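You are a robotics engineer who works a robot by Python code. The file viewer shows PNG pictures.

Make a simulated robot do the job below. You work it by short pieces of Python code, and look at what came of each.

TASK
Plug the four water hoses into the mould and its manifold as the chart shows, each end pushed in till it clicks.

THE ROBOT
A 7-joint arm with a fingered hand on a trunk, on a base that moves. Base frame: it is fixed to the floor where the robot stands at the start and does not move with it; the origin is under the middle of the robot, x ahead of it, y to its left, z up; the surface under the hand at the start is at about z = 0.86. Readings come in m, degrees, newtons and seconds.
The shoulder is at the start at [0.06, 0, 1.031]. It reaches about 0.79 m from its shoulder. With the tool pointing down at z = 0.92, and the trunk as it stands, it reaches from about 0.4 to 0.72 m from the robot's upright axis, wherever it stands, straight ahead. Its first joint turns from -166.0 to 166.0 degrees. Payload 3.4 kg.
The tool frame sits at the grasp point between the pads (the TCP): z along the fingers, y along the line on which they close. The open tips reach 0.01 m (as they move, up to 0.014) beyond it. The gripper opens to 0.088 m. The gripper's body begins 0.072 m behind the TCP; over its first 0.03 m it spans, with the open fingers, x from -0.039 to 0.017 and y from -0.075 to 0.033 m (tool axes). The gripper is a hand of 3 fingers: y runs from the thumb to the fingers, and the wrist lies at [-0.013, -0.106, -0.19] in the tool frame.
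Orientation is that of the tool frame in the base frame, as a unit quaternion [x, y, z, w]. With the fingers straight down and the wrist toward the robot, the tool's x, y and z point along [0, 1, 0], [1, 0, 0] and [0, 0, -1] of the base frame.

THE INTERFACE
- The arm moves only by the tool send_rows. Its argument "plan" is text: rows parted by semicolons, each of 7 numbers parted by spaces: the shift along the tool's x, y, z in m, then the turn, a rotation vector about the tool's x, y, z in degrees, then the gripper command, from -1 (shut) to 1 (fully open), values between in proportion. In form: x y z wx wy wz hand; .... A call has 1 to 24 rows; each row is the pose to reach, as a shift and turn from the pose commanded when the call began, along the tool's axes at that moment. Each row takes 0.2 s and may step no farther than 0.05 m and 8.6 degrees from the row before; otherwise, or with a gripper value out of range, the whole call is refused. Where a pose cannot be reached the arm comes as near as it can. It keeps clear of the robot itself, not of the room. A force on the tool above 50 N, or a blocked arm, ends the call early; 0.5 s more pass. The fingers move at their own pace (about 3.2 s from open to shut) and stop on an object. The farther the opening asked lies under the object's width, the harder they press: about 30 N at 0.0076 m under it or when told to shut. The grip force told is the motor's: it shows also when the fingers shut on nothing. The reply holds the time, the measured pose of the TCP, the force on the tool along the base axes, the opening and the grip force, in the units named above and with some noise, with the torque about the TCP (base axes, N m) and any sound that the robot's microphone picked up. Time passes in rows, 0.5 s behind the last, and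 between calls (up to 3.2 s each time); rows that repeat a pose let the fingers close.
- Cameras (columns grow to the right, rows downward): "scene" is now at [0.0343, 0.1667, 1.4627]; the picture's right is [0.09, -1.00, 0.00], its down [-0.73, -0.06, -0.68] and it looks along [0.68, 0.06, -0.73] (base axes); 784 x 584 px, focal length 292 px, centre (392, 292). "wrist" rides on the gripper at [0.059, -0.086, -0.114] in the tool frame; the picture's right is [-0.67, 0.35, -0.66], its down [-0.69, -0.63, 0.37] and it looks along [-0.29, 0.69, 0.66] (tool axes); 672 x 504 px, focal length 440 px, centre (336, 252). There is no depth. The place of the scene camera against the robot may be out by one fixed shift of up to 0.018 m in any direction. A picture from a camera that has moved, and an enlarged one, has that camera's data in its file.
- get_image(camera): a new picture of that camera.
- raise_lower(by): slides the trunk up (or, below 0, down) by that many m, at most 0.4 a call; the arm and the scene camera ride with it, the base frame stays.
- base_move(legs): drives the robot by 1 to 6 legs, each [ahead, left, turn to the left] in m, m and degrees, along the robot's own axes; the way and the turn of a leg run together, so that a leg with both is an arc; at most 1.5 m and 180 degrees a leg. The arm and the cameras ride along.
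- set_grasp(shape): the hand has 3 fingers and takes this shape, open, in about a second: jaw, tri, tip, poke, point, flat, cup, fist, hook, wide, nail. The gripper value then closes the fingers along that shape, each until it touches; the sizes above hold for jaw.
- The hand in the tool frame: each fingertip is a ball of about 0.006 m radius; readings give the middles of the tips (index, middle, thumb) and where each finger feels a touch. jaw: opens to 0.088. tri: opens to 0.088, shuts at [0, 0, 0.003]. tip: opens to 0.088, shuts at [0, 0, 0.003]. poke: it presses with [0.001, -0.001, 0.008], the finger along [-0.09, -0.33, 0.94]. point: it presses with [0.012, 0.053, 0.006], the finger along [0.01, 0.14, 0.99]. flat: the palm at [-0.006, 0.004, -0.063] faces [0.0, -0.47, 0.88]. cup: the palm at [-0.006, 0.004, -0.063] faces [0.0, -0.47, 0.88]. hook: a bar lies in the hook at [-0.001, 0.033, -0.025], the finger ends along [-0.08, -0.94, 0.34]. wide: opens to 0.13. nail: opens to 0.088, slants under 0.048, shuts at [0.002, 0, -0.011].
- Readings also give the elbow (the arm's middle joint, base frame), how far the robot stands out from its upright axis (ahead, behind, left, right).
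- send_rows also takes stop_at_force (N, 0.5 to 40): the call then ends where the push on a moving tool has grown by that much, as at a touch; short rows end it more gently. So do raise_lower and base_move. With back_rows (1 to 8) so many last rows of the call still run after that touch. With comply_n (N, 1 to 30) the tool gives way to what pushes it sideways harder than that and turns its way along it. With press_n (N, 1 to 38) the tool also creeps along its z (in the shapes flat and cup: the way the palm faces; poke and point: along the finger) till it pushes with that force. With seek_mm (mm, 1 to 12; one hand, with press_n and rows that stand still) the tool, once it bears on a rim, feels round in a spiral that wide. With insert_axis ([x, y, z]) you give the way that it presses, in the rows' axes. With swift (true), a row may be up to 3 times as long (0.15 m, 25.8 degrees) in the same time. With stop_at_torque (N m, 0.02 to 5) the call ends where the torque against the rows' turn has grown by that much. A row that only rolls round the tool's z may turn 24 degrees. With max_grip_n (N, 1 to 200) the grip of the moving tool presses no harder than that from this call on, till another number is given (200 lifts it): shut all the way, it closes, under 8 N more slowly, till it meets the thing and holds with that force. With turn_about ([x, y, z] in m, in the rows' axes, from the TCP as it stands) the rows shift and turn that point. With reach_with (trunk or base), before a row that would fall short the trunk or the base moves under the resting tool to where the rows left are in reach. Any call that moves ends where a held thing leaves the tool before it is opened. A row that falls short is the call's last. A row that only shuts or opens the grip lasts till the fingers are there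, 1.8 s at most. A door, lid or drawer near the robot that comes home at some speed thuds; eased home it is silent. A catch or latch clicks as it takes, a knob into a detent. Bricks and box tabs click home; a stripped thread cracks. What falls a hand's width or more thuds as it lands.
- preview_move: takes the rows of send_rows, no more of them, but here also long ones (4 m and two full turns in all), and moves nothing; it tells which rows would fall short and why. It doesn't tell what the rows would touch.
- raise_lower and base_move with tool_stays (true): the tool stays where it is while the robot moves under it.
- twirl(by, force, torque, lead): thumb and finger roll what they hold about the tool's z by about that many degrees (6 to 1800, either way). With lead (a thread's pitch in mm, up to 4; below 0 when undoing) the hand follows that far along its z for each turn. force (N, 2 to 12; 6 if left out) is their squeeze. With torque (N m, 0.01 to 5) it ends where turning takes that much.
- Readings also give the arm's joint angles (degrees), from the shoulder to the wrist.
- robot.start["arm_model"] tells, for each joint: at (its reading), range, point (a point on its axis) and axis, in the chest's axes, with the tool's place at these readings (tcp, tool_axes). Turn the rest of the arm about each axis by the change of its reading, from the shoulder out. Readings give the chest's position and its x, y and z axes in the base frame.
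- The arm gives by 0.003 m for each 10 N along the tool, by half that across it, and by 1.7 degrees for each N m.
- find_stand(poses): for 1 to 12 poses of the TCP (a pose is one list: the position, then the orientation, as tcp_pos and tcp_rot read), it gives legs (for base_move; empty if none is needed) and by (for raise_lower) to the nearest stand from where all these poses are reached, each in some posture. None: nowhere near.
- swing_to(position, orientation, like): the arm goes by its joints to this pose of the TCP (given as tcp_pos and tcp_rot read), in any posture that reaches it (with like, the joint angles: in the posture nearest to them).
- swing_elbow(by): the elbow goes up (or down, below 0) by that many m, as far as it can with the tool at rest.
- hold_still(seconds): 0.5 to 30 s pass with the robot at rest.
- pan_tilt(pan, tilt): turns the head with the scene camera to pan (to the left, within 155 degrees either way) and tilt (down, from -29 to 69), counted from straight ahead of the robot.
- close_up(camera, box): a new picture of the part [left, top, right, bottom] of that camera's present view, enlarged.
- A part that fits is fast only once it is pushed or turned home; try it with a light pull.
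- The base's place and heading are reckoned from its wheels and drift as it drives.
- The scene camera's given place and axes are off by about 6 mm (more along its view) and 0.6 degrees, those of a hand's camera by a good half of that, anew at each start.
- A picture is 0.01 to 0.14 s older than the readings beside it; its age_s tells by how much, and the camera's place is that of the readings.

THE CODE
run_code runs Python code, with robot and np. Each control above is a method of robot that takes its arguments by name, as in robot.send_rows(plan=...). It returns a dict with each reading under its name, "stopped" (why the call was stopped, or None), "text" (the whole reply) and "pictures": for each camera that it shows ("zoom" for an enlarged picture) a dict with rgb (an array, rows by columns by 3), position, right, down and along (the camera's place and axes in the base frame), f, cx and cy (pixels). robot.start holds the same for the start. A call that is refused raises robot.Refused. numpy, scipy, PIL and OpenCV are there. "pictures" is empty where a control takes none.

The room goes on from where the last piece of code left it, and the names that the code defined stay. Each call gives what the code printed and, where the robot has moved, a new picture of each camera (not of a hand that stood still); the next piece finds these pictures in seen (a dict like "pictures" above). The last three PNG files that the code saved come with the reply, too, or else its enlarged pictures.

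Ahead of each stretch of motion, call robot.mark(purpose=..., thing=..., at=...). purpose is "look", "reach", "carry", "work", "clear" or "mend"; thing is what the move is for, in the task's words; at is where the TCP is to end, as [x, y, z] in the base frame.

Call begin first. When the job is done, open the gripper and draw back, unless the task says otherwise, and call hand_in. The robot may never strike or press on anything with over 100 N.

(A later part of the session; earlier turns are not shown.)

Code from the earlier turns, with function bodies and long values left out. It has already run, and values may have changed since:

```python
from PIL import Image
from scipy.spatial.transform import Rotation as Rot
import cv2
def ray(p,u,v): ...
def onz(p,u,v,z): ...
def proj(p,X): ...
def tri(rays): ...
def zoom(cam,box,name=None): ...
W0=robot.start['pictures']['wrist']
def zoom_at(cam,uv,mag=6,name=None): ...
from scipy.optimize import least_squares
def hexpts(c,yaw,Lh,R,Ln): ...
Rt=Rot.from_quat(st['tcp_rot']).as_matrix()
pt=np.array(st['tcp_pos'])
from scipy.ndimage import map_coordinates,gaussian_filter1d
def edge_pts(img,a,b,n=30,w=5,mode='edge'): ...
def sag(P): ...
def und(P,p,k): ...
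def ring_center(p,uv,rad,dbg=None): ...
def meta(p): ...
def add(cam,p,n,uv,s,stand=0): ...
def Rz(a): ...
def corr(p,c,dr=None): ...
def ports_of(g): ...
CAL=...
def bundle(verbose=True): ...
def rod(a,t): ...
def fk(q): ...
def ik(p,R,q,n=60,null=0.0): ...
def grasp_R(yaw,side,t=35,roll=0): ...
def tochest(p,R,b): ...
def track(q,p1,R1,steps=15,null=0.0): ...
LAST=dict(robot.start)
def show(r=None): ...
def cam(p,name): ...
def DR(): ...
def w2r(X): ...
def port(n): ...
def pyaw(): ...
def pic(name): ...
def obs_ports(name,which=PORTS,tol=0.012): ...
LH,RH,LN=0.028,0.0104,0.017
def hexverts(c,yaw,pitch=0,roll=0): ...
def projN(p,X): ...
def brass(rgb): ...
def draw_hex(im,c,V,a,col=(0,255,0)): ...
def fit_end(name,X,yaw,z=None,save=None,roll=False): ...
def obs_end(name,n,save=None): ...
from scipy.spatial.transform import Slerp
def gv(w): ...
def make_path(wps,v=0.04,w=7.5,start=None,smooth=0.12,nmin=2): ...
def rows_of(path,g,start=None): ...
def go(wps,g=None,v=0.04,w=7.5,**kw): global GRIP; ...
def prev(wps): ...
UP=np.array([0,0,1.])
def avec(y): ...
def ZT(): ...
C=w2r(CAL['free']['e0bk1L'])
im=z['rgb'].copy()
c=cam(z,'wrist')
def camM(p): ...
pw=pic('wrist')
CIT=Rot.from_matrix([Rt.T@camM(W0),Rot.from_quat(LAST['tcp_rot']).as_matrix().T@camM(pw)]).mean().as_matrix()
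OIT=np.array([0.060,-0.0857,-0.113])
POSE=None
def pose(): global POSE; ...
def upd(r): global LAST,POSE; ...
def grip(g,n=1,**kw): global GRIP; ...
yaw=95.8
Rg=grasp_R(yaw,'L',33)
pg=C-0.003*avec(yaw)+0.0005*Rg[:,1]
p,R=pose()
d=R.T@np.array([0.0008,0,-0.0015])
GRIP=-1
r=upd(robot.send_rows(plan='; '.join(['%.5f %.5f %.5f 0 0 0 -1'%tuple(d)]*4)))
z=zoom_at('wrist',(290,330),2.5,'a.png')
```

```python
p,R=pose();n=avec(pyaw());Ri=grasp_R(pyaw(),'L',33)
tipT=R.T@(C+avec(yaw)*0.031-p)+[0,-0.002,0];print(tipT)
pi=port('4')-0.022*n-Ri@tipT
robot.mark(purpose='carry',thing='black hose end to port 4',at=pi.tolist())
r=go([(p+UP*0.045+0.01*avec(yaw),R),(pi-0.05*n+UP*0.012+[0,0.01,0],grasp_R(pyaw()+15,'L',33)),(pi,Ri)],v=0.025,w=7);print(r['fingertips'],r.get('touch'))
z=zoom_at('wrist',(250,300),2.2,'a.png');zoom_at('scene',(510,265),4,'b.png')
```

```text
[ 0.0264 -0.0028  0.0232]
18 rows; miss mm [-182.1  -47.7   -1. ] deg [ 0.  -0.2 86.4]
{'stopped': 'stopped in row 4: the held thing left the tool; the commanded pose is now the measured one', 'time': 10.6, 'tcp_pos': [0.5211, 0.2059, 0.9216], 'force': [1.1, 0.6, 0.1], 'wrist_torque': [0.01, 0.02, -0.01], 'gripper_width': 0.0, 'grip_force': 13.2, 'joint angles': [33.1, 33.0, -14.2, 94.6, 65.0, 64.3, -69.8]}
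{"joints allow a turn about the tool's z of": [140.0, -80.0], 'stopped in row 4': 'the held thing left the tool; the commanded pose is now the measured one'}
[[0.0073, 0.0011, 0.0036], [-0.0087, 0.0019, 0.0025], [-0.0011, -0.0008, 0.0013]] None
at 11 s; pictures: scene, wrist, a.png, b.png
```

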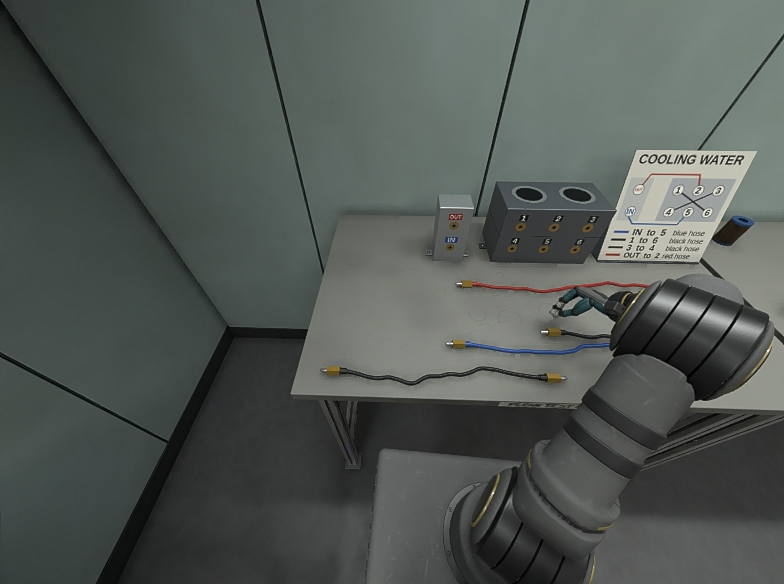

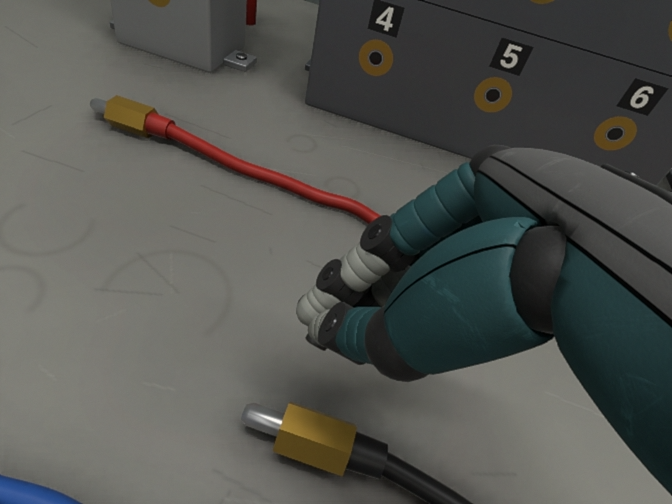

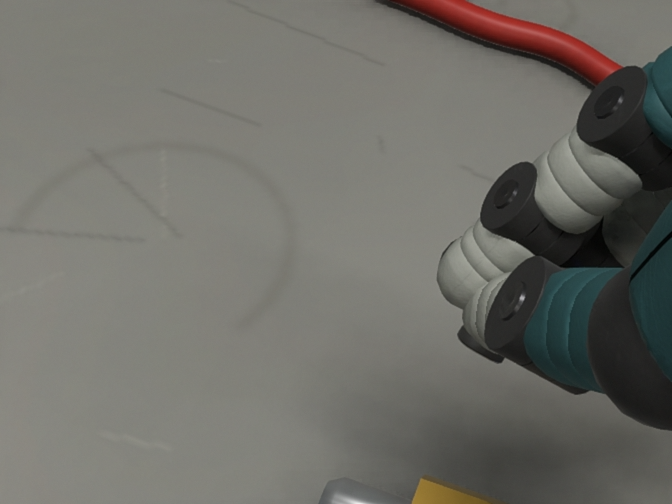

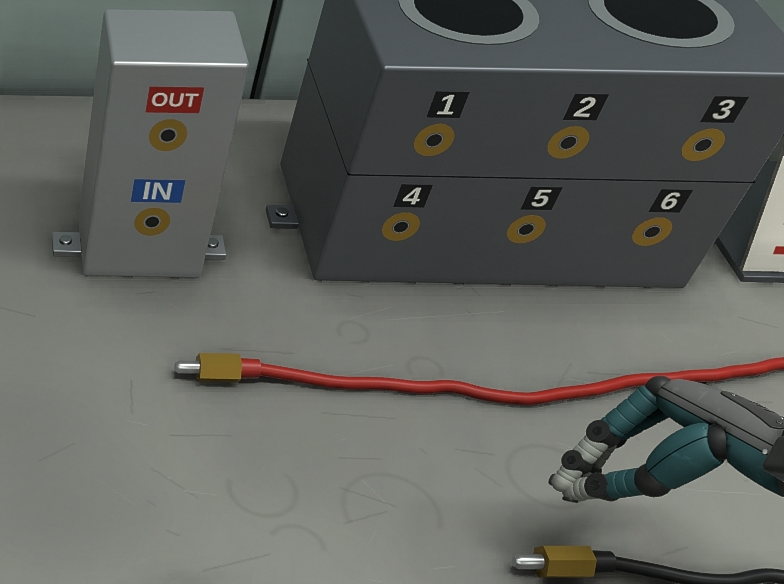

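```python
obs_ports('wrist',['4','5','6']);s=bundle()
C,yaw,zp,u,d=fit_end('wrist',C,97,save='b.png')
C2,yaw2,*_=fit_end('scene',C,97)
TT,RO=26,15
def grasp_pose(C,yaw,side,h=0.0125,back=0.003):
    Rg=grasp_R(yaw,side,TT,RO);pg=C-back*avec(yaw)+0.002*Rg[:,1];pg[2]=ZT()+h;return pg,Rg
yaw=(yaw+yaw2)/2
pg,Rg=grasp_pose(C,yaw,'L')
robot.mark(purpose='mend',thing='left end of the first black hose',at=pg.tolist())
r=go([(pg+UP*0.022,Rg)],g=gv(0.029),v=0.012,w=4);print(r['fingertips'])
z=zoom_at('wrist',(290,330),2.5,'a.png')
```

```text
wrist 4 err mm 1.0 res 0.34 size 1.00 True
wrist 5 err mm 1.0 res 0.34 size 1.05 True
wrist 6 err mm 1.0 res 0.34 size 1.17 True
rms 0.58 max 2.3
scene [ 0.0175  0.0144 -0.0066 -0.0039 -0.0057 -0.0028] [0.0019 0.0013 0.0009 0.0016 0.0021 0.0022]
wrist [-0.0021  0.0049 -0.0009 -0.0023  0.0012  0.0041] [0.0009 0.0008 0.0011 0.0017 0.0017 0.0022]
g [0.7599 0.1667 0.0564 0.0899 0.9161 0.9912 0.7446 0.4361 0.9163 0.9913 0.8617] 
  [0.0015 0.0006 0.0033 0.0002 0.0006 0.0006 0.0021 0.0006 0.0008 0.0008 0.0007]
{1: array([-0.0038, -0.0029, -0.0005]), 0: array([0., 0., 0.])}
wrist end [0.5019 0.1961 0.8707] yaw 95.1 roll 0 grow -0.8 rms 0.74 px (0.16 mm/px)
scene end [0.5016 0.1967 0.8707] yaw 93.6 roll 0 grow -0.3 rms 0.74 px (0.40 mm/px)
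7 rows; miss mm [0.5 0.3 0.5] deg [ 0.3 -0.  -0.2]
{'stopped': None, 'time': 12.4, 'tcp_pos': [0.5032, 0.194, 0.8977], 'force': [-0.8, -1.2, 0.3], 'wrist_torque': [-0.01, -0.01, -0.01], 'gripper_width': 0.0283, 'grip_force': 0.1, 'joint angles': [40.8, 33.0, -10.3, 104.0, 77.8, 63.4, -99.4]}
{"joints allow a turn about the tool's z of": [190.0, -100.0]}
[[0.005, 0.0191, 0.0035], [-0.0096, 0.0203, 0.0027], [-0.0002, -0.0212, 0.0032]]
at 12 s; pictures: scene, wrist, b.png, a.png
```

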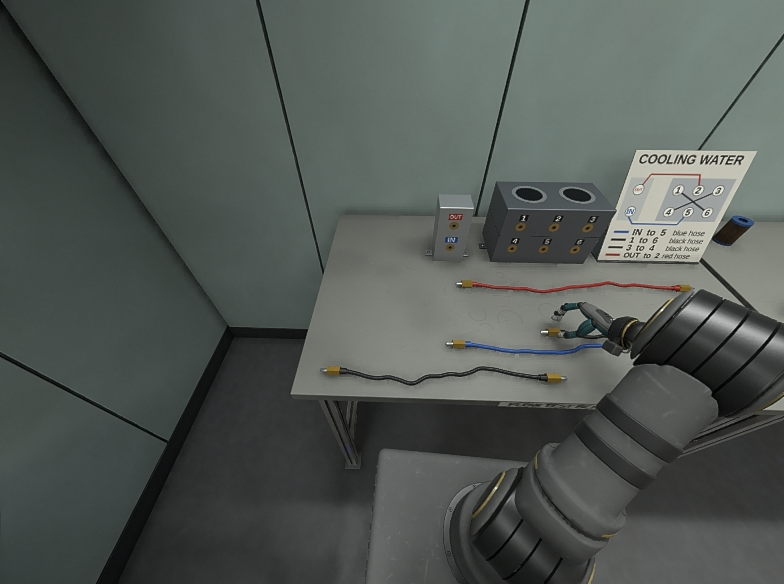

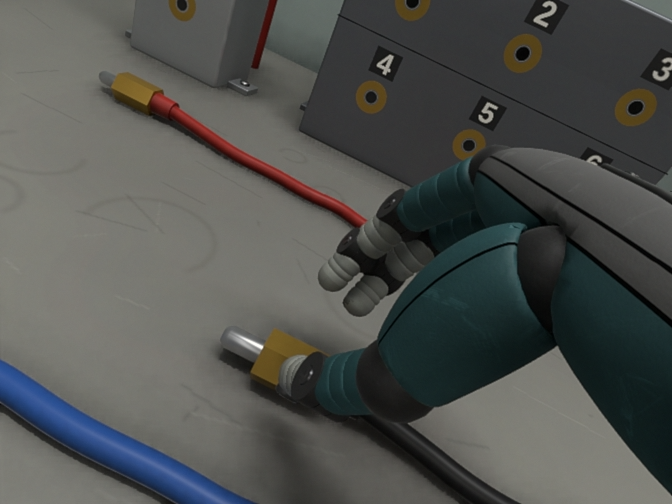

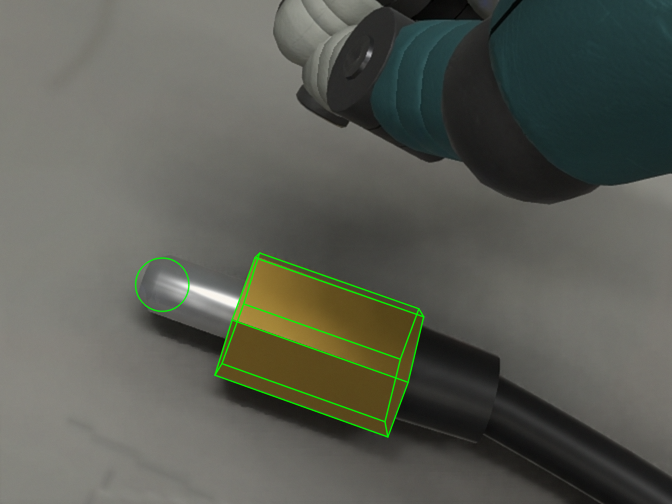

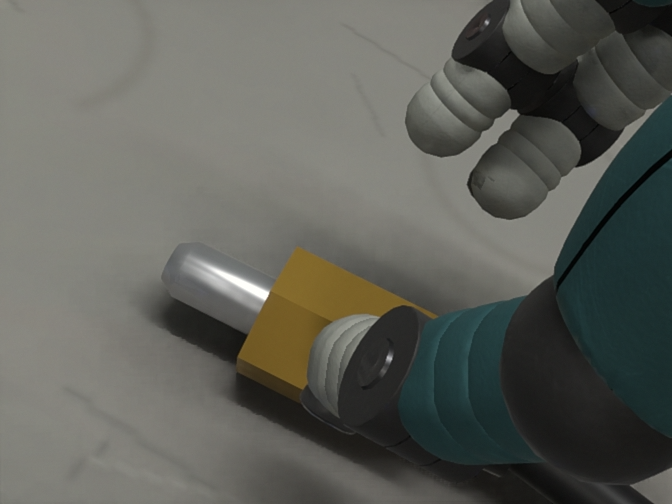

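```python
obs_ports('wrist',['4','2','3']);s=bundle()
def grasp_pose(C,yaw,side,h=0.011,back=0.003):
    Rg=grasp_R(yaw,side,TT,RO);pg=C-back*avec(yaw)+0.0008*Rg[:,1];pg[2]=ZT()+h;return pg,Rg
pg,Rg=grasp_pose(C,yaw,'L')
r=go([(pg,Rg)],v=0.005,stop_at_force=4);print(r['fingertips'],r.get('touch'),pose()[0])
z=zoom_at('wrist',(290,330),2.5,'a.png')
```

```text
wrist 4 err mm 1.0 res 0.34 size 1.01 True
wrist 2 err mm 0.9 res 0.35 size 1.13 True
wrist 3 err mm 0.8 res 0.36 size 1.19 True
rms 0.66 max 3.3
scene [ 0.0183  0.0141 -0.0062 -0.0041 -0.0062 -0.0034] [0.0017 0.0013 0.0008 0.0015 0.0019 0.002 ]
wrist [-0.0016  0.0047 -0.     -0.0022  0.0008  0.0035] [0.0007 0.0008 0.0009 0.0015 0.0015 0.002 ]
g [0.7604 0.1665 0.057  0.0899 0.9158 0.9909 0.7448 0.4359 0.916  0.991  0.8615] 
  [0.0013 0.0006 0.003  0.0001 0.0006 0.0006 0.002  0.0005 0.0008 0.0007 0.0007]
{1: array([-0.0041, -0.0029, -0.0004]), 0: array([0., 0., 0.])}
7 rows; miss mm [-0.9 -0.1  3.6] deg [-0.3  0.   0.4]
{'stopped': "stopped in row 7: the force on the tool changed by as much as was asked; the commanded pose now lies on the row's line, as far along as the tool got", 'time': 14.6, 'tcp_pos': [0.5027, 0.1923, 0.8763], 'force': [-0.5, -0.3, 2.2], 'wrist_torque': [-0.01, 0.04, -0.02], 'gripper_width': 0.0285, 'grip_force': 0.1, 'joint angles': [41.5, 36.1, -9.8, 103.6, 78.9, 63.0, -102.9]}
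{'touch': [None, None, [-0.0038, -0.0229, 0.01]], "joints allow a turn about the tool's z of": [60.0, -100.0], 'stopped in row 7': "the force on the tool changed by as much as was asked; the commanded pose now lies on the row's line, as far along as the tool got"}
[[0.005, 0.0191, 0.0035], [-0.0096, 0.0203, 0.0027], [-0.0002, -0.0212, 0.0032]] [None, None, [-0.0038, -0.0229, 0.01]] [0.502  0.193  0.8761]
at 15 s; pictures: scene, wrist, a.png
```

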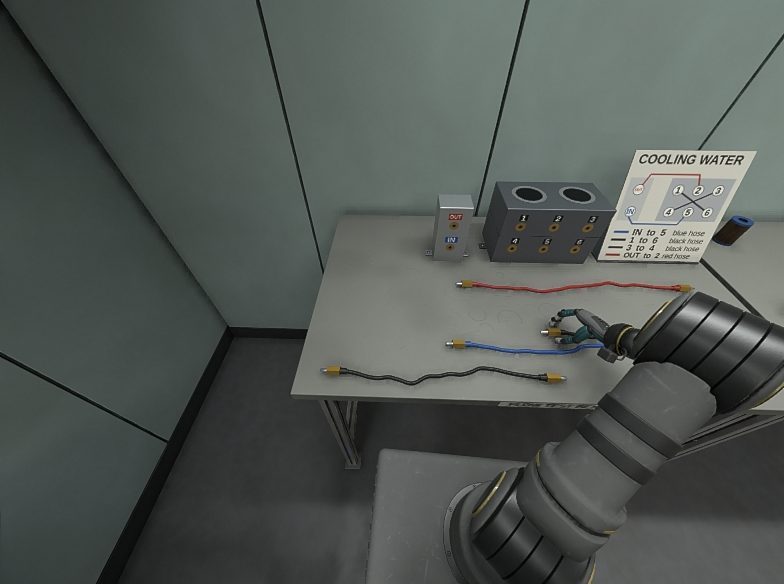

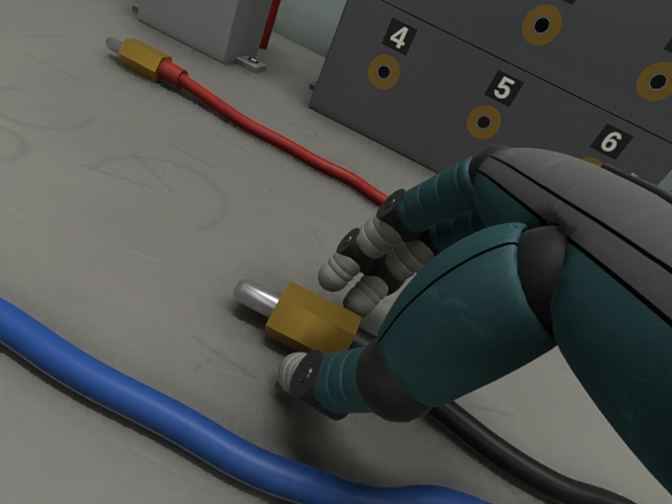

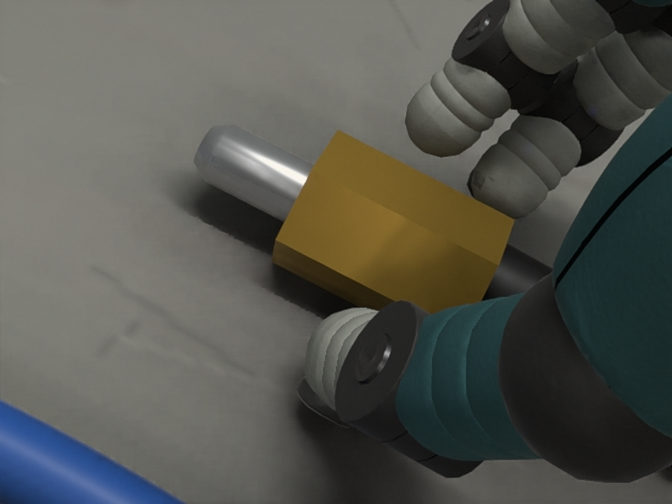

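```python
p,R=pose();RO=13;R2=grasp_R(yaw,'L',TT,RO);p2=p.copy();p2[2]=0.8740
path=[(p+(p2-p)*k,Slerp([0,1],Rot.from_matrix([R,R2]))(k).as_matrix()) for k in (.5,1,1,1)]
GRIP=-1;r=upd(robot.send_rows(plan=rows_of(path,-1)));show();print(r['fingertips'],pose()[0])
def tipsinfo():
    p,R=pose();print('tip heights',[round((p+R@f)[2]-0.86,4) for f in LAST['fingertips']],'touch heights',[None if f is None else round((p+R@f)[2]-0.86,4) for f in LAST.get('touch') or []])
tipsinfo()
z=zoom_at('wrist',(290,330),2.5,'a.png')
```

```text
{'stopped': None, 'time': 15.9, 'tcp_pos': [0.5026, 0.1923, 0.8763], 'force': [-0.8, 0.7, 7.3], 'wrist_torque': [-0.04, 0.03, 0.02], 'gripper_width': 0.0146, 'grip_force': 30.2, 'joint angles': [40.6, 35.7, -10.3, 103.3, 77.6, 61.9, -100.4]}
{'mean force': [-0.03, 0.43, 2.17], 'touch': [[0.0043, 0.0077, 0.0043], [-0.0097, 0.0107, 0.0043], [0.0008, -0.0083, 0.003]], "joints allow a turn about the tool's z of": [190.0, -100.0]}
[[0.0044, 0.0113, 0.0021], [-0.0092, 0.0139, 0.0026], [0.001, -0.0118, 0.0013]] [0.5021 0.1923 0.8763]
tip heights [np.float64(0.0189), np.float64(0.0133), np.float64(0.0129)] touch heights [np.float64(0.0161), np.float64(0.0109), np.float64(0.0121)]
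at 16 s; pictures: scene, wrist, a.png
```

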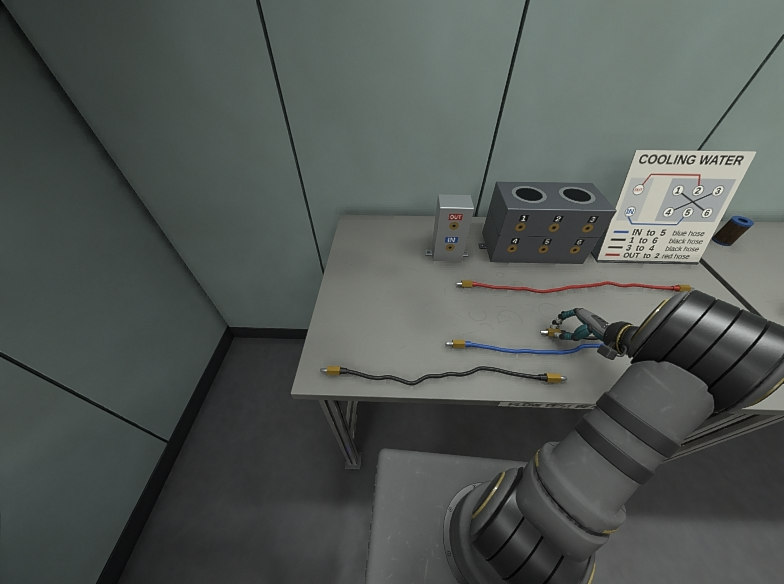

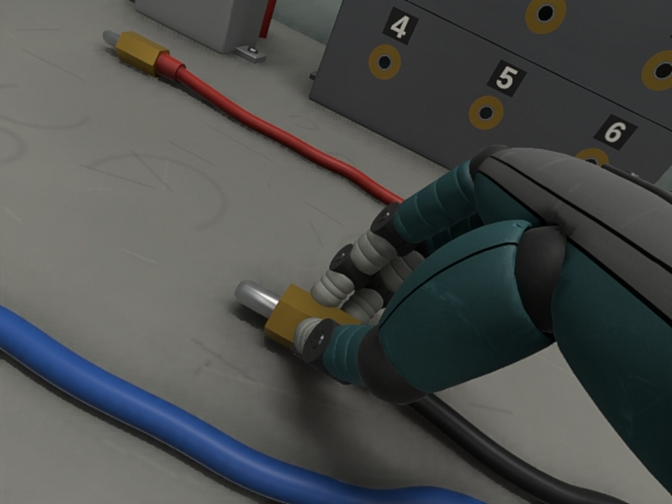

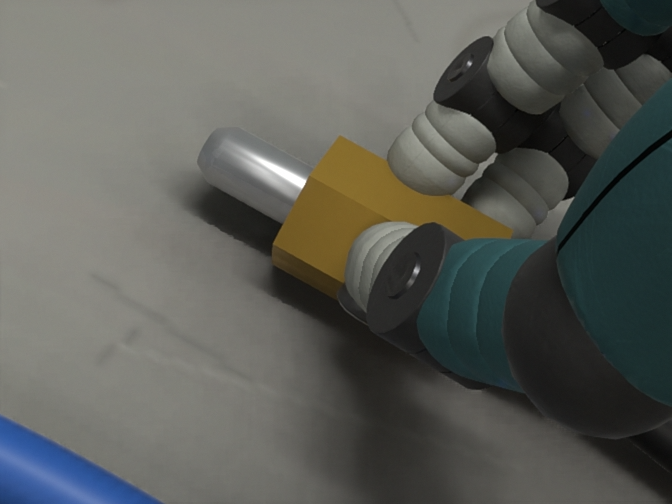

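```python
TT,RO=17,0
pg,Rg=grasp_pose(C,yaw,'L');p,R=pose();p2=pg.copy();p2[2]=0.877
path=[(p+(p2-p)*k,Slerp([0,1],Rot.from_matrix([R,Rg]))(k).as_matrix()) for k in (0.02,0.1,.3,.6,.85,1)]
GRIP=gv(0.030);r=upd(robot.send_rows(plan=rows_of(path,GRIP)));show();tipsinfo()
C,y_,zp,u,d=fit_end('wrist',C,yaw,save='b.png')
pg,Rg=grasp_pose(C,yaw,'L',h=0.005)
r=go([(pg,Rg)],v=0.003,stop_at_force=6);print(r['fingertips'],pose()[0]);tipsinfo()
z=zoom_at('wrist',(290,330),2.5,'a.png')
```

```text
{'stopped': None, 'time': 18.2, 'tcp_pos': [0.5048, 0.1945, 0.8746], 'force': [-0.5, 0.2, 0.2], 'wrist_torque': [0.0, 0.02, 0.0], 'gripper_width': 0.0295, 'grip_force': 0.1, 'joint angles': [30.4, 30.9, -14.9, 102.6, 63.8, 50.9, -85.2]}
{"joints allow a turn about the tool's z of": [170.0, -100.0]}
tip heights [np.float64(0.0113), np.float64(0.0077), np.float64(0.0106)] touch heights []
wrist end [0.4999 0.1967 0.8705] yaw 99.6 roll 0 grow -3.6 rms 9.45 px (0.16 mm/px)
5 rows; miss mm [2.2 1.3 5.1] deg [-0.1 -0.2  0.1]
{'stopped': "stopped in row 5: the force on the tool changed by as much as was asked; the commanded pose now lies on the row's line, as far along as the tool got", 'time': 19.9, 'tcp_pos': [0.503, 0.1943, 0.8735], 'force': [-0.2, 0.8, 2.8], 'wrist_torque': [-0.03, -0.05, 0.03], 'gripper_width': 0.0297, 'grip_force': 0.0, 'joint angles': [30.9, 30.8, -14.5, 103.3, 64.5, 50.5, -86.5]}
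{'touch': [None, [-0.013, 0.019, 0.01], None], "joints allow a turn about the tool's z of": [170.0, -100.0], 'stopped in row 5': "the force on the tool changed by as much as was asked; the commanded pose now lies on the row's line, as far along as the tool got"}
[[0.0052, 0.0216, 0.004], [-0.0095, 0.0215, 0.0032], [-0.0004, -0.0222, 0.0031]] [0.5031 0.195  0.8716]
tip heights [np.float64(0.0094), np.float64(0.0059), np.float64(0.0085)] touch heights [None, np.float64(-0.0017), None]
at 20 s; pictures: scene, wrist, b.png, a.png
```

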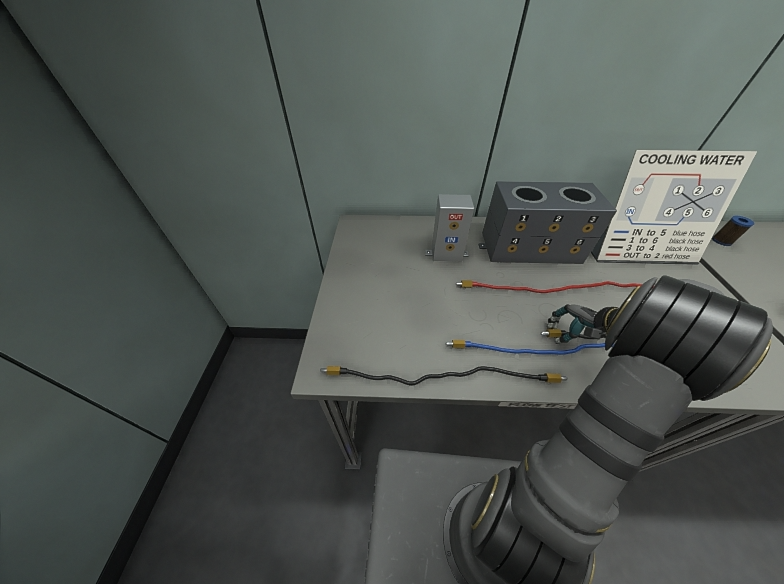

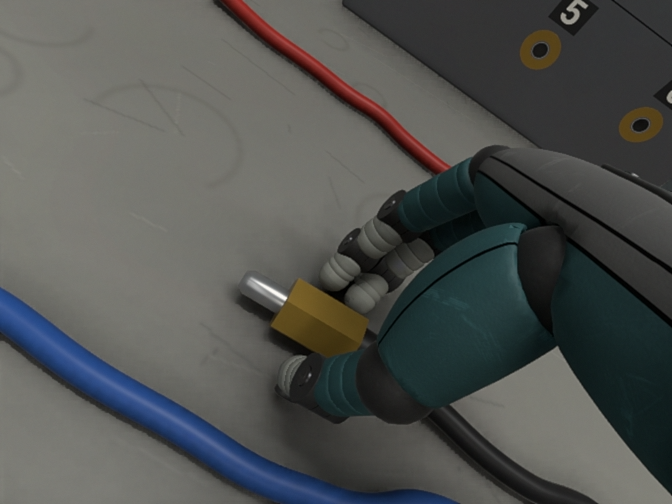

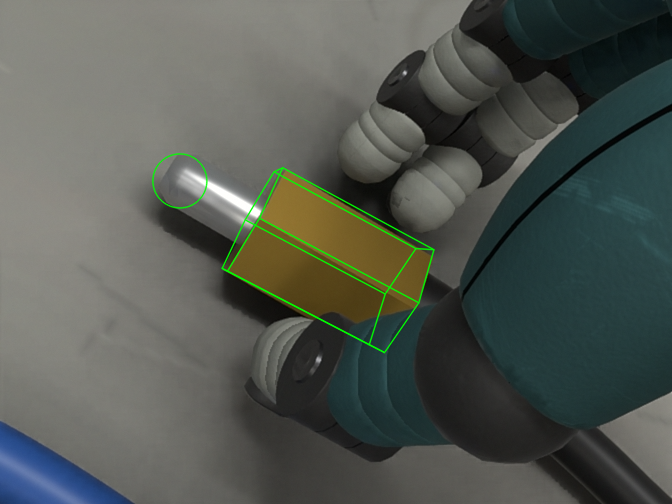

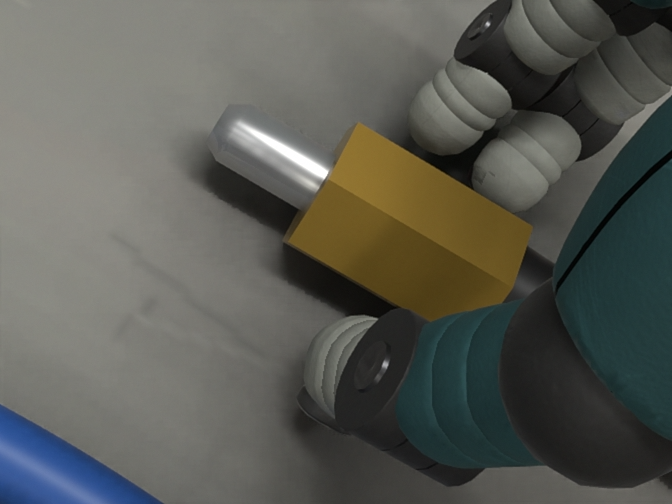

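```python
p,R=pose();RO=2;R2=grasp_R(yaw,'L',TT,RO);p2=p+[-0.0005,0,-0.002]
path=[(p2,R2)]*7
r=upd(robot.send_rows(plan=rows_of(path,[GRIP]*2+[-1]*5)));GRIP=-1;show();print(r['fingertips'],pose()[0]);tipsinfo()
z=zoom_at('wrist',(290,330),2.5,'a.png')
```

```text
{'stopped': None, 'time': 22.5, 'tcp_pos': [0.502, 0.1944, 0.8717], 'force': [0.3, -0.8, 3.3], 'wrist_torque': [0.0, -0.05, -0.01], 'gripper_width': 0.0115, 'grip_force': 30.9, 'joint angles': [31.9, 30.5, -13.8, 104.7, 67.0, 49.9, -89.3]}
{'mean force': [1.18, 0.36, 4.76], 'touch': [[0.0049, 0.0099, 0.0038], [-0.0088, 0.0104, 0.0023], [0.0009, -0.0096, 0.0004]], "joints allow a turn about the tool's z of": [180.0, -100.0]}
[[0.0063, 0.0124, 0.0037], [-0.0085, 0.0129, 0.0031], [-0.0005, -0.0121, 0.002]] [0.5025 0.1948 0.8717]
tip heights [np.float64(0.0104), np.float64(0.0067), np.float64(0.0092)] touch heights [np.float64(0.0098), np.float64(0.0073), np.float64(0.0113)]
at 23 s; pictures: scene, wrist, a.png
```

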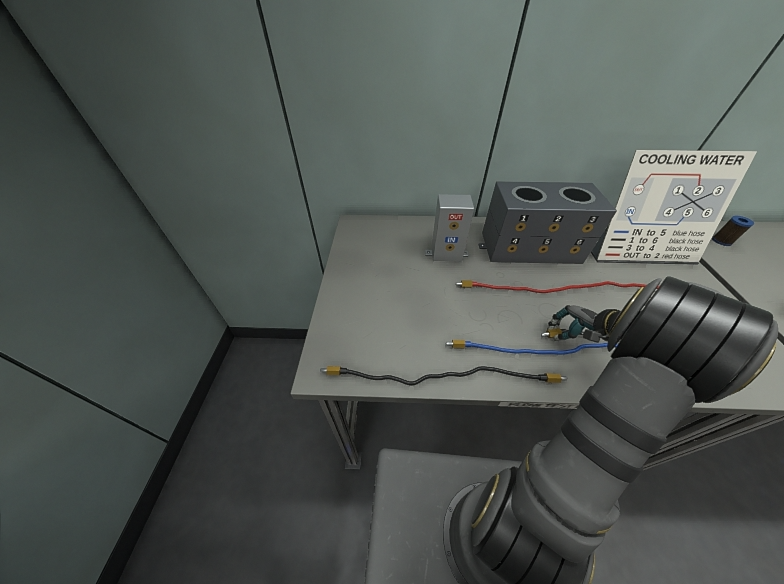

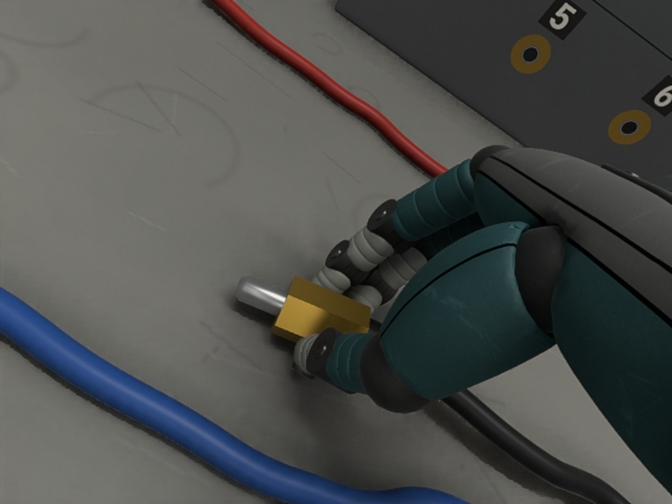

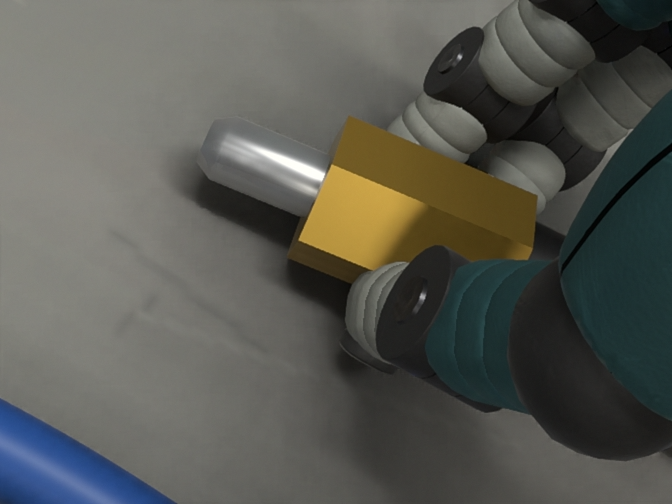

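```python
p,R=pose();n=avec(pyaw());Ri=grasp_R(pyaw()-5,'L',TT,RO)
pi=port('4')-0.055*n
robot.mark(purpose='carry',thing='black hose end to port 4',at=pi.tolist())
r=go([(p+UP*0.045+0.015*avec(yaw),R),(pi-0.10*n+UP*0.005,Ri)],v=0.02,w=7);print(r['fingertips'])
z=zoom_at('wrist',(290,330),2.5,'a.png');zoom_at('scene',(510,285),4,'b.png')
```

```text
19 rows; miss mm [-1.5  1.  -2.1] deg [0.2 0.1 0.2]
{'stopped': None, 'time': 27.7, 'tcp_pos': [0.6039, 0.2507, 0.9195], 'force': [0.5, -0.5, 0.6], 'wrist_torque': [0.02, 0.0, 0.0], 'gripper_width': 0.0115, 'grip_force': 21.2, 'joint angles': [-46.5, 65.8, -80.9, 93.2, 39.4, 45.5, 67.2]}
{'touch': [[0.007, 0.0077, 0.0039], [-0.0076, 0.0092, 0.0001], [0.0007, -0.009, 0.0004]], "joints allow a turn about the tool's z of": [90.0, -50.0]}
[[0.0079, 0.0109, 0.0041], [-0.0085, 0.0118, 0.0019], [-0.0002, -0.0124, 0.0022]]
at 28 s; pictures: scene, wrist, a.png, b.png
```

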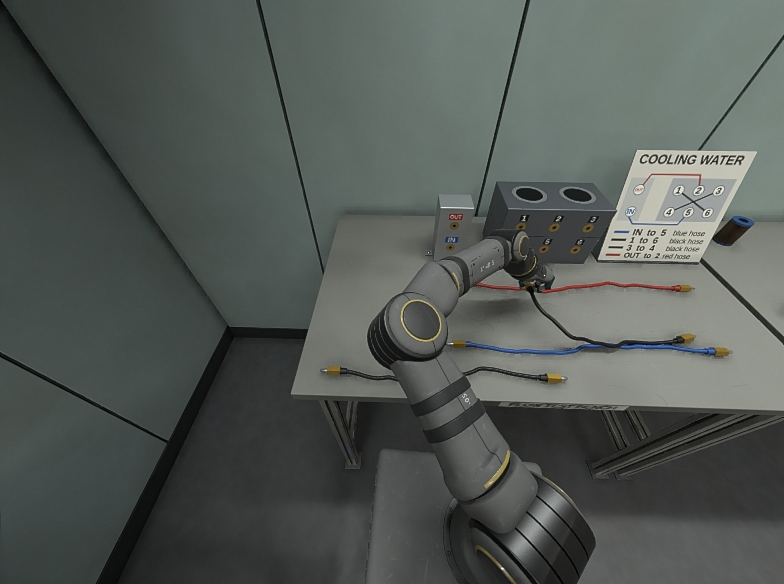

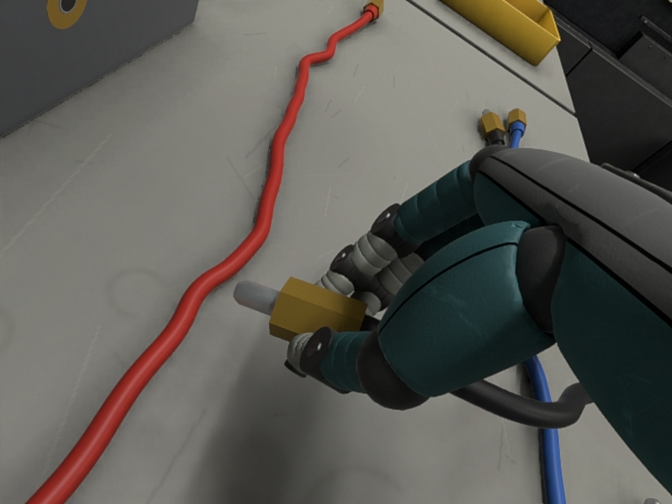

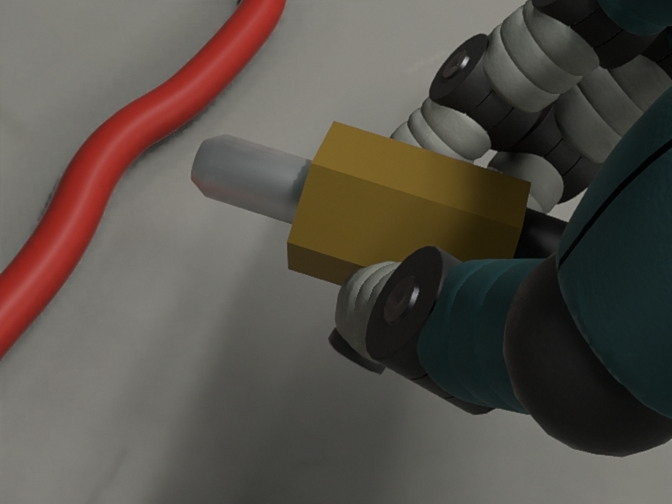

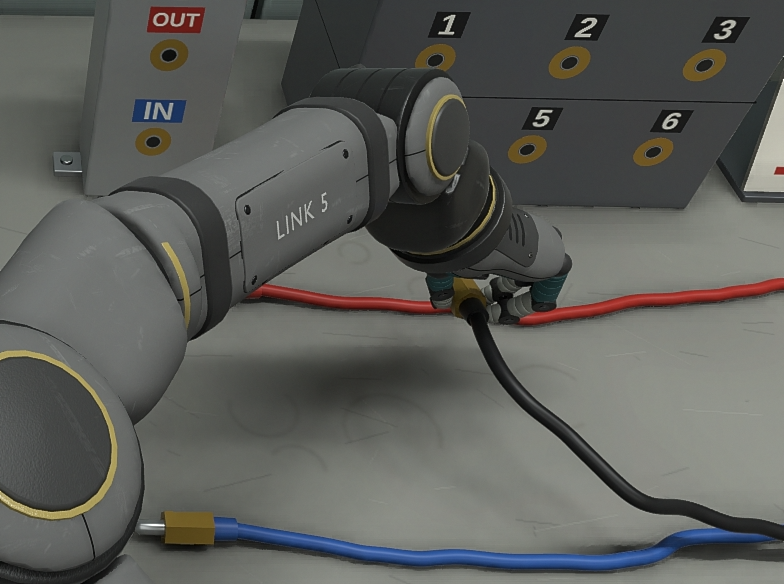

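```python
RN=0.0045
def toolcam(zp):
    c=cam(zp,'wrist');p,R=pose();q=dict(c);q.update(position=R.T@(c['position']-p),right=R.T@c['right'],down=R.T@c['down'],along=R.T@c['along']);return q
def conn_model(cen,Rc):
    an=np.radians(np.arange(0,360,60));ring=RH*np.c_[0*an,np.cos(an),np.sin(an)]
    V=np.vstack([ring+[LH/2,0,0],ring-[LH/2,0,0]])@Rc.T+cen;return V,Rc[:,0]
def model_edges(cen,Rc,cp):
    """list of (A,B,kind) in connector coords, visible from cp"""
    e=Rc.T@(cp-cen);an=np.radians(np.arange(0,360,60));ring=RH*np.c_[0*an,np.cos(an),np.sin(an)];F=np.array([LH/2,0,0])
    fn=np.c_[0*an,np.cos(an+np.pi/6),np.sin(an+np.pi/6)];cs=(fn@e-RH*.866)/np.linalg.norm(e);vis=cs>0;out=[]
    for i in range(6):
        if vis[i] or vis[i-1]:
            sil=vis[i]!=vis[i-1]
            if sil or min(cs[i],cs[i-1])>0.2: out.append((ring[i]+F,ring[i]-F,'sil' if sil else 'in'))
        for sg in (1,-1):
            endvis=sg*e[0]>LH/2
            if vis[i]!=endvis: out.append((ring[i]+sg*F,ring[(i+1)%6]+sg*F,'sil'))
            elif vis[i] and (sg*e[0]-LH/2)/np.linalg.norm(e)>0.3: out.append((ring[i]+sg*F,ring[(i+1)%6]+sg*F,'in'))
    s=np.cross([1,0,0],e);s/=np.linalg.norm(s)
    for sg in (1,-1): out.append((sg*RN*s+F+[0.002,0,0],sg*RN*s+F+[LN-0.004,0,0],'nip'))
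    return out
def edge_fit(c,rgb,cen,Rc,prior,widths=(14,10,6,4,3)):
    im=cv2.GaussianBlur(rgb.astype(np.float32),(0,0),1.0);bm=cv2.GaussianBlur(brass(rgb).astype(np.float32),(0,0),0.8)
    for w in widths:
        pts=[];s=np.arange(-w,w+.01,0.25)
        for A,B,kind in model_edges(cen,Rc,c['position']):
            U=projN(c,np.array([A,B])@Rc.T+cen);L=np.linalg.norm(U[1]-U[0])
            if L<8: continue
            d=(U[1]-U[0])/L;nn=np.array([-d[1],d[0]])
            if nn@(U.mean(0)-proj(c,cen))<0: nn=-nn
            for t in np.linspace(0.1,0.9,max(2,int(L/7))):
                X=A+(B-A)*t;u=proj(c,Rc@X+cen);xy=u[None,None]+s[:,None,None]*nn+np.arange(-3,4)[None,:,None]*d-0.5
                co=[xy[...,1],xy[...,0]];pr=np.stack([map_coordinates(im[...,k],co,order=1).mean(1) for k in range(3)],1)
                g=np.linalg.norm(np.gradient(pr,axis=0),axis=1)*4
                bi=map_coordinates(bm,[xy[:,3,1]-3*nn[1],xy[:,3,0]-3*nn[0]],order=1);bo=map_coordinates(bm,[xy[:,3,1]+3*nn[1],xy[:,3,0]+3*nn[0]],order=1)
                ok={'sil':(bi>.6)&(bo<.4),'in':(bi>.9)&(bo>.9),'nip':(bi<.1)}[kind];g=g*ok;k=np.argmax(g)
                if g[k]>(1.8 if kind!='sil' else 4) and 0<k<len(s)-1: pts.append((X,nn,u+s[k]*nn,0.6 if kind=='nip' else 1))
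        if len(pts)<10: return cen,Rc,0,[]
        Xs=np.array([a[0] for a in pts]);N=np.array([a[1] for a in pts]);Us=np.array([a[2] for a in pts]);Wt=np.array([a[3] for a in pts])
        def f(x):
            R2=Rc@Rot.from_rotvec(x[3:]).as_matrix();return np.r_[((projN(c,Xs@R2.T+cen+x[:3])-Us)*N).sum(1)*Wt*0.7,prior(cen+x[:3],R2)]
        so=least_squares(f,np.zeros(6),loss='cauchy' if w<8 else 'soft_l1',f_scale=max(0.7,w/6),x_scale=[.001]*3+[.02]*3)
        cen=cen+so.x[:3];Rc=Rc@Rot.from_rotvec(so.x[3:]).as_matrix()
    score=(np.abs(so.fun[:len(pts)])<0.6).sum()
    return cen,Rc,score,Us
HELD=None
def fit_held(side,save='a.png',fresh=False):
    global HELD
    zp=zoom_at('wrist',(310,320) if side=='L' else (345,325),2.8);c=toolcam(zp);ft=np.array(LAST['fingertips']);mid=(ft[:2].mean(0)+ft[2])/2
    def prior(cen,Rc):
        a=Rc[:,0];q=cen+a*((mid-cen)@a);return [(q[1]-mid[1])/0.0008]*4
    cands=[]
    if HELD is not None and not fresh: cands.append(HELD)
    else:
        G=grasp_R(0,side,TT,RO).T
        n_,lab,stt,ce=cv2.connectedComponentsWithStats(brass(zp['rgb']));k=min([i for i in range(1,n_) if stt[i,4]>3000],key=lambda i:np.linalg.norm(ce[i]-proj(c,mid)))
        o,d=ray(c,*ce[k]);c0=o+d*(mid[1]-o[1])/d[1]
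        for cc in (c0,c0+c['down']*0.0015):
            for ro in (0,20,40):
                for yw in (-7,0,7): cands.append((cc,G@Rz(yw)@rod([1,0,0],np.radians(ro))))
    res=max((edge_fit(c,zp['rgb'],a,b,prior,widths=(22,14,10,6,4,3)) for a,b in cands),key=lambda r:r[2])
    cen,Rc,sc,Us=edge_fit(c,zp['rgb'],res[0],res[1],prior);HELD=(cen,Rc)
    im=zp['rgb'].copy();draw_hex(im,c,*conn_model(cen,Rc))
    for u in Us: cv2.circle(im,tuple(u.astype(int)),1,(255,0,255),-1)
    Image.fromarray(cv2.resize(im,None,fx=1.5,fy=1.5,interpolation=cv2.INTER_CUBIC)).save(save)
    p,R=pose();a=R@Rc[:,0];print('held score',sc,'/',len(Us),'cen',cen,'axis',Rc[:,0],'yaw %.1f pitch %.1f'%(np.degrees(np.arctan2(a[1],a[0])),np.degrees(np.arcsin(a[2]))))
fit_held('L',fresh=True)
```

```text
held score 141 / 144 cen [ 0.0037 -0.0033 -0.0009] axis [ 0.8225 -0.0499  0.5665] yaw 0.9 pitch -17.7
at 28 s; pictures: a.png
```

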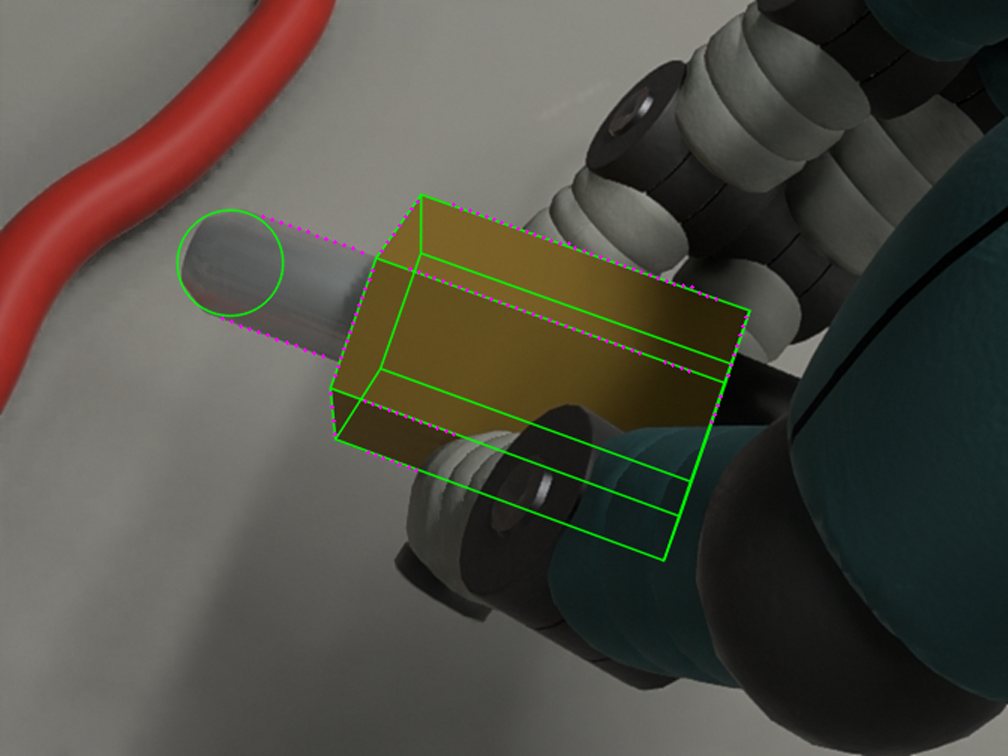

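```python
for RH,LH in ((0.0104,0.028),(0.0105,0.028),(0.0106,0.028),(0.0107,0.0285)):
    c=cam(zp,'wrist');cen,Rc,sc,Us=edge_fit(c,zp['rgb'],C,Rz(95),lambda a,b:[0])
    print(RH,cen,Rot.from_matrix(Rc).as_euler('ZYX',degrees=True),sc,len(Us))
RH,LH=0.0105,0.028
fit_held('L')
p,R=pose();zs=zoom_at('scene',(530,285),6);im=zs['rgb'].copy();V,a=conn_model(*HELD);draw_hex(im,cam(zs,'scene'),V@R.T+p,R@a)
Image.fromarray(np.hstack([cv2.resize(k[212:372,312:472],None,fx=4,fy=4,interpolation=cv2.INTER_CUBIC) for k in (im,zs['rgb'])])).save('b.png')
```

```text
0.0104 [0.4989 0.1964 0.871 ] [95.7321  1.8212  0.0388] 89 93
0.0105 [0.4998 0.1963 0.8697] [96.6721  0.4793  0.0385] 88 91
0.0106 [0.5006 0.1961 0.8686] [97.5307 -0.7358 -0.0701] 86 90
0.0107 [0.5014 0.196  0.8673] [96.8244  0.3477  0.0218] 87 91
held score 142 / 144 cen [ 0.0035 -0.003  -0.0005] axis [ 0.8238 -0.0482  0.5648] yaw 0.8 pitch -17.6
at 28 s; pictures: a.png, b.png
```

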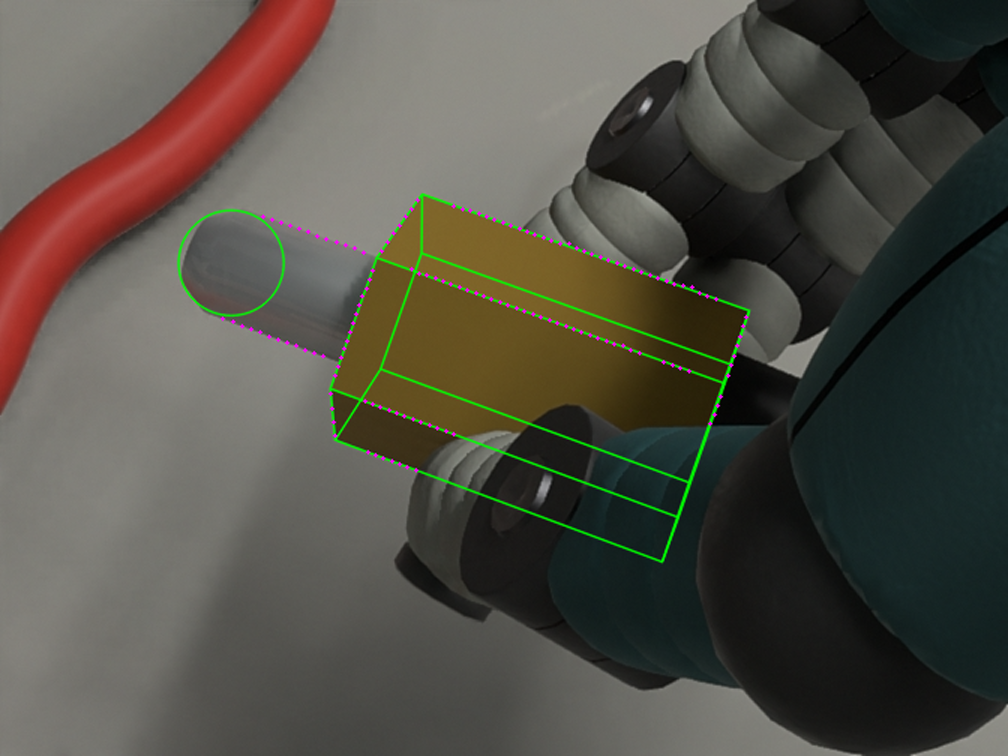

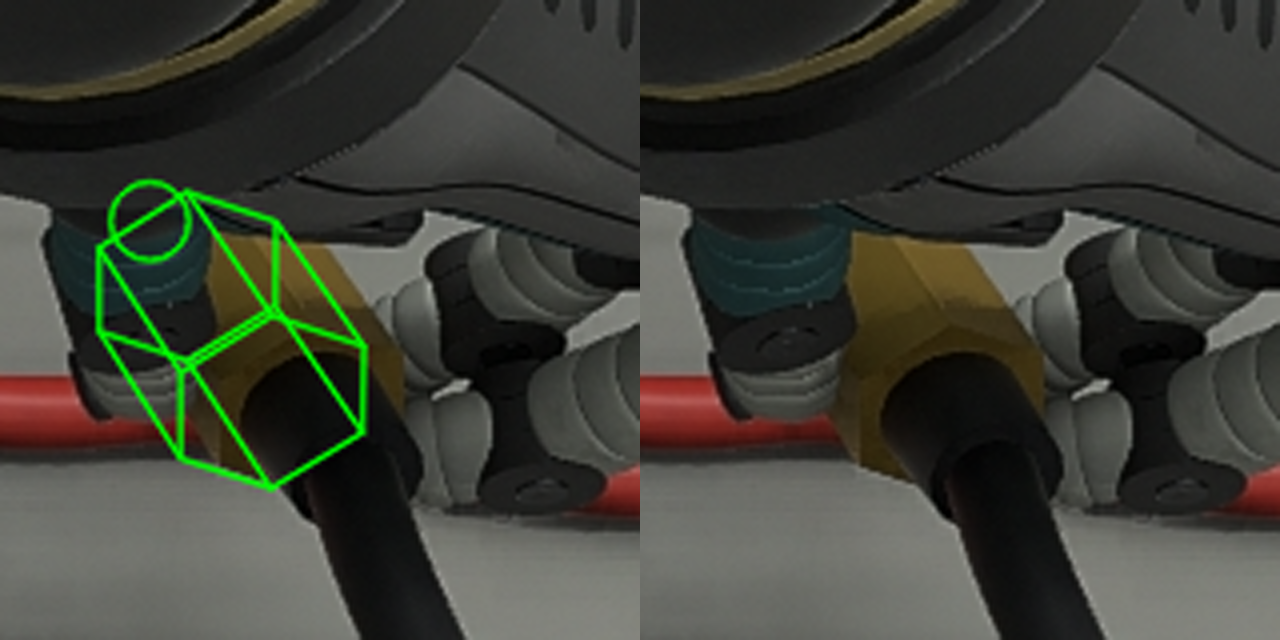

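```python
def align_R(side,roll=0,dyaw=0,dpitch=0):
    a=HELD[1][:,0];n=Rz(pyaw()+dyaw)@np.array([np.cos(np.radians(dpitch)),0,np.sin(np.radians(dpitch))]);yt=np.array([0,1.,0]);yt=yt-a*(a@yt);yt/=np.linalg.norm(yt)
    yw=grasp_R(pyaw()+dyaw,side,30,roll)[:,1];yw=yw-n*(n@yw);yw/=np.linalg.norm(yw)
    return np.c_[n,yw,np.cross(n,yw)]@np.c_[a,yt,np.cross(a,yt)].T
def tip_tool(): return HELD[0]+HELD[1][:,0]*(LH/2+LN)
def plug_pose(name,side,gap,roll=0):
    R=align_R(side,roll);return port(name)-gap*avec(pyaw())-R@tip_tool(),R
tp=plug_pose('4','L',0.015);prev([tp,plug_pose('4','L',-0.02)])
r=go([tp],v=0.02,w=4);print(r['fingertips'])
fit_held('L');zoom_at('scene',(510,265),4,'b.png')
```

```text
6 every row is in reach
fingertips at the last pose, as now bent (base frame): [[0.752, 0.243, 0.913], [0.74, 0.244, 0.907], [0.748, 0.267, 0.913]]
8 rows; miss mm [ 0.  -0.3 -0.6] deg [ 0.1 -0.2 -0.1]
{'stopped': None, 'time': 30.2, 'tcp_pos': [0.7126, 0.253, 0.9143], 'force': [0.3, 0.8, 0.3], 'wrist_torque': [0.01, -0.03, 0.0], 'gripper_width': 0.0115, 'grip_force': 20.8, 'joint angles': [-35.2, 73.0, -76.1, 75.6, 49.3, 35.5, 76.4]}
{'touch': [[0.003, 0.0088, 0.0042], [-0.0075, 0.0087, -0.0002], [0.0006, -0.0093, 0.0019]], "joints allow a turn about the tool's z of": [50.0, -180.0]}
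[[0.0039, 0.0119, 0.0036], [-0.0095, 0.01, 0.0015], [0.0007, -0.0128, 0.0021]]
held score 129 / 132 cen [ 0.003  -0.0023 -0.0005] axis [ 0.8174 -0.059   0.573 ] yaw 3.8 pitch -0.4
at 30 s; pictures: scene, wrist, a.png, b.png
```

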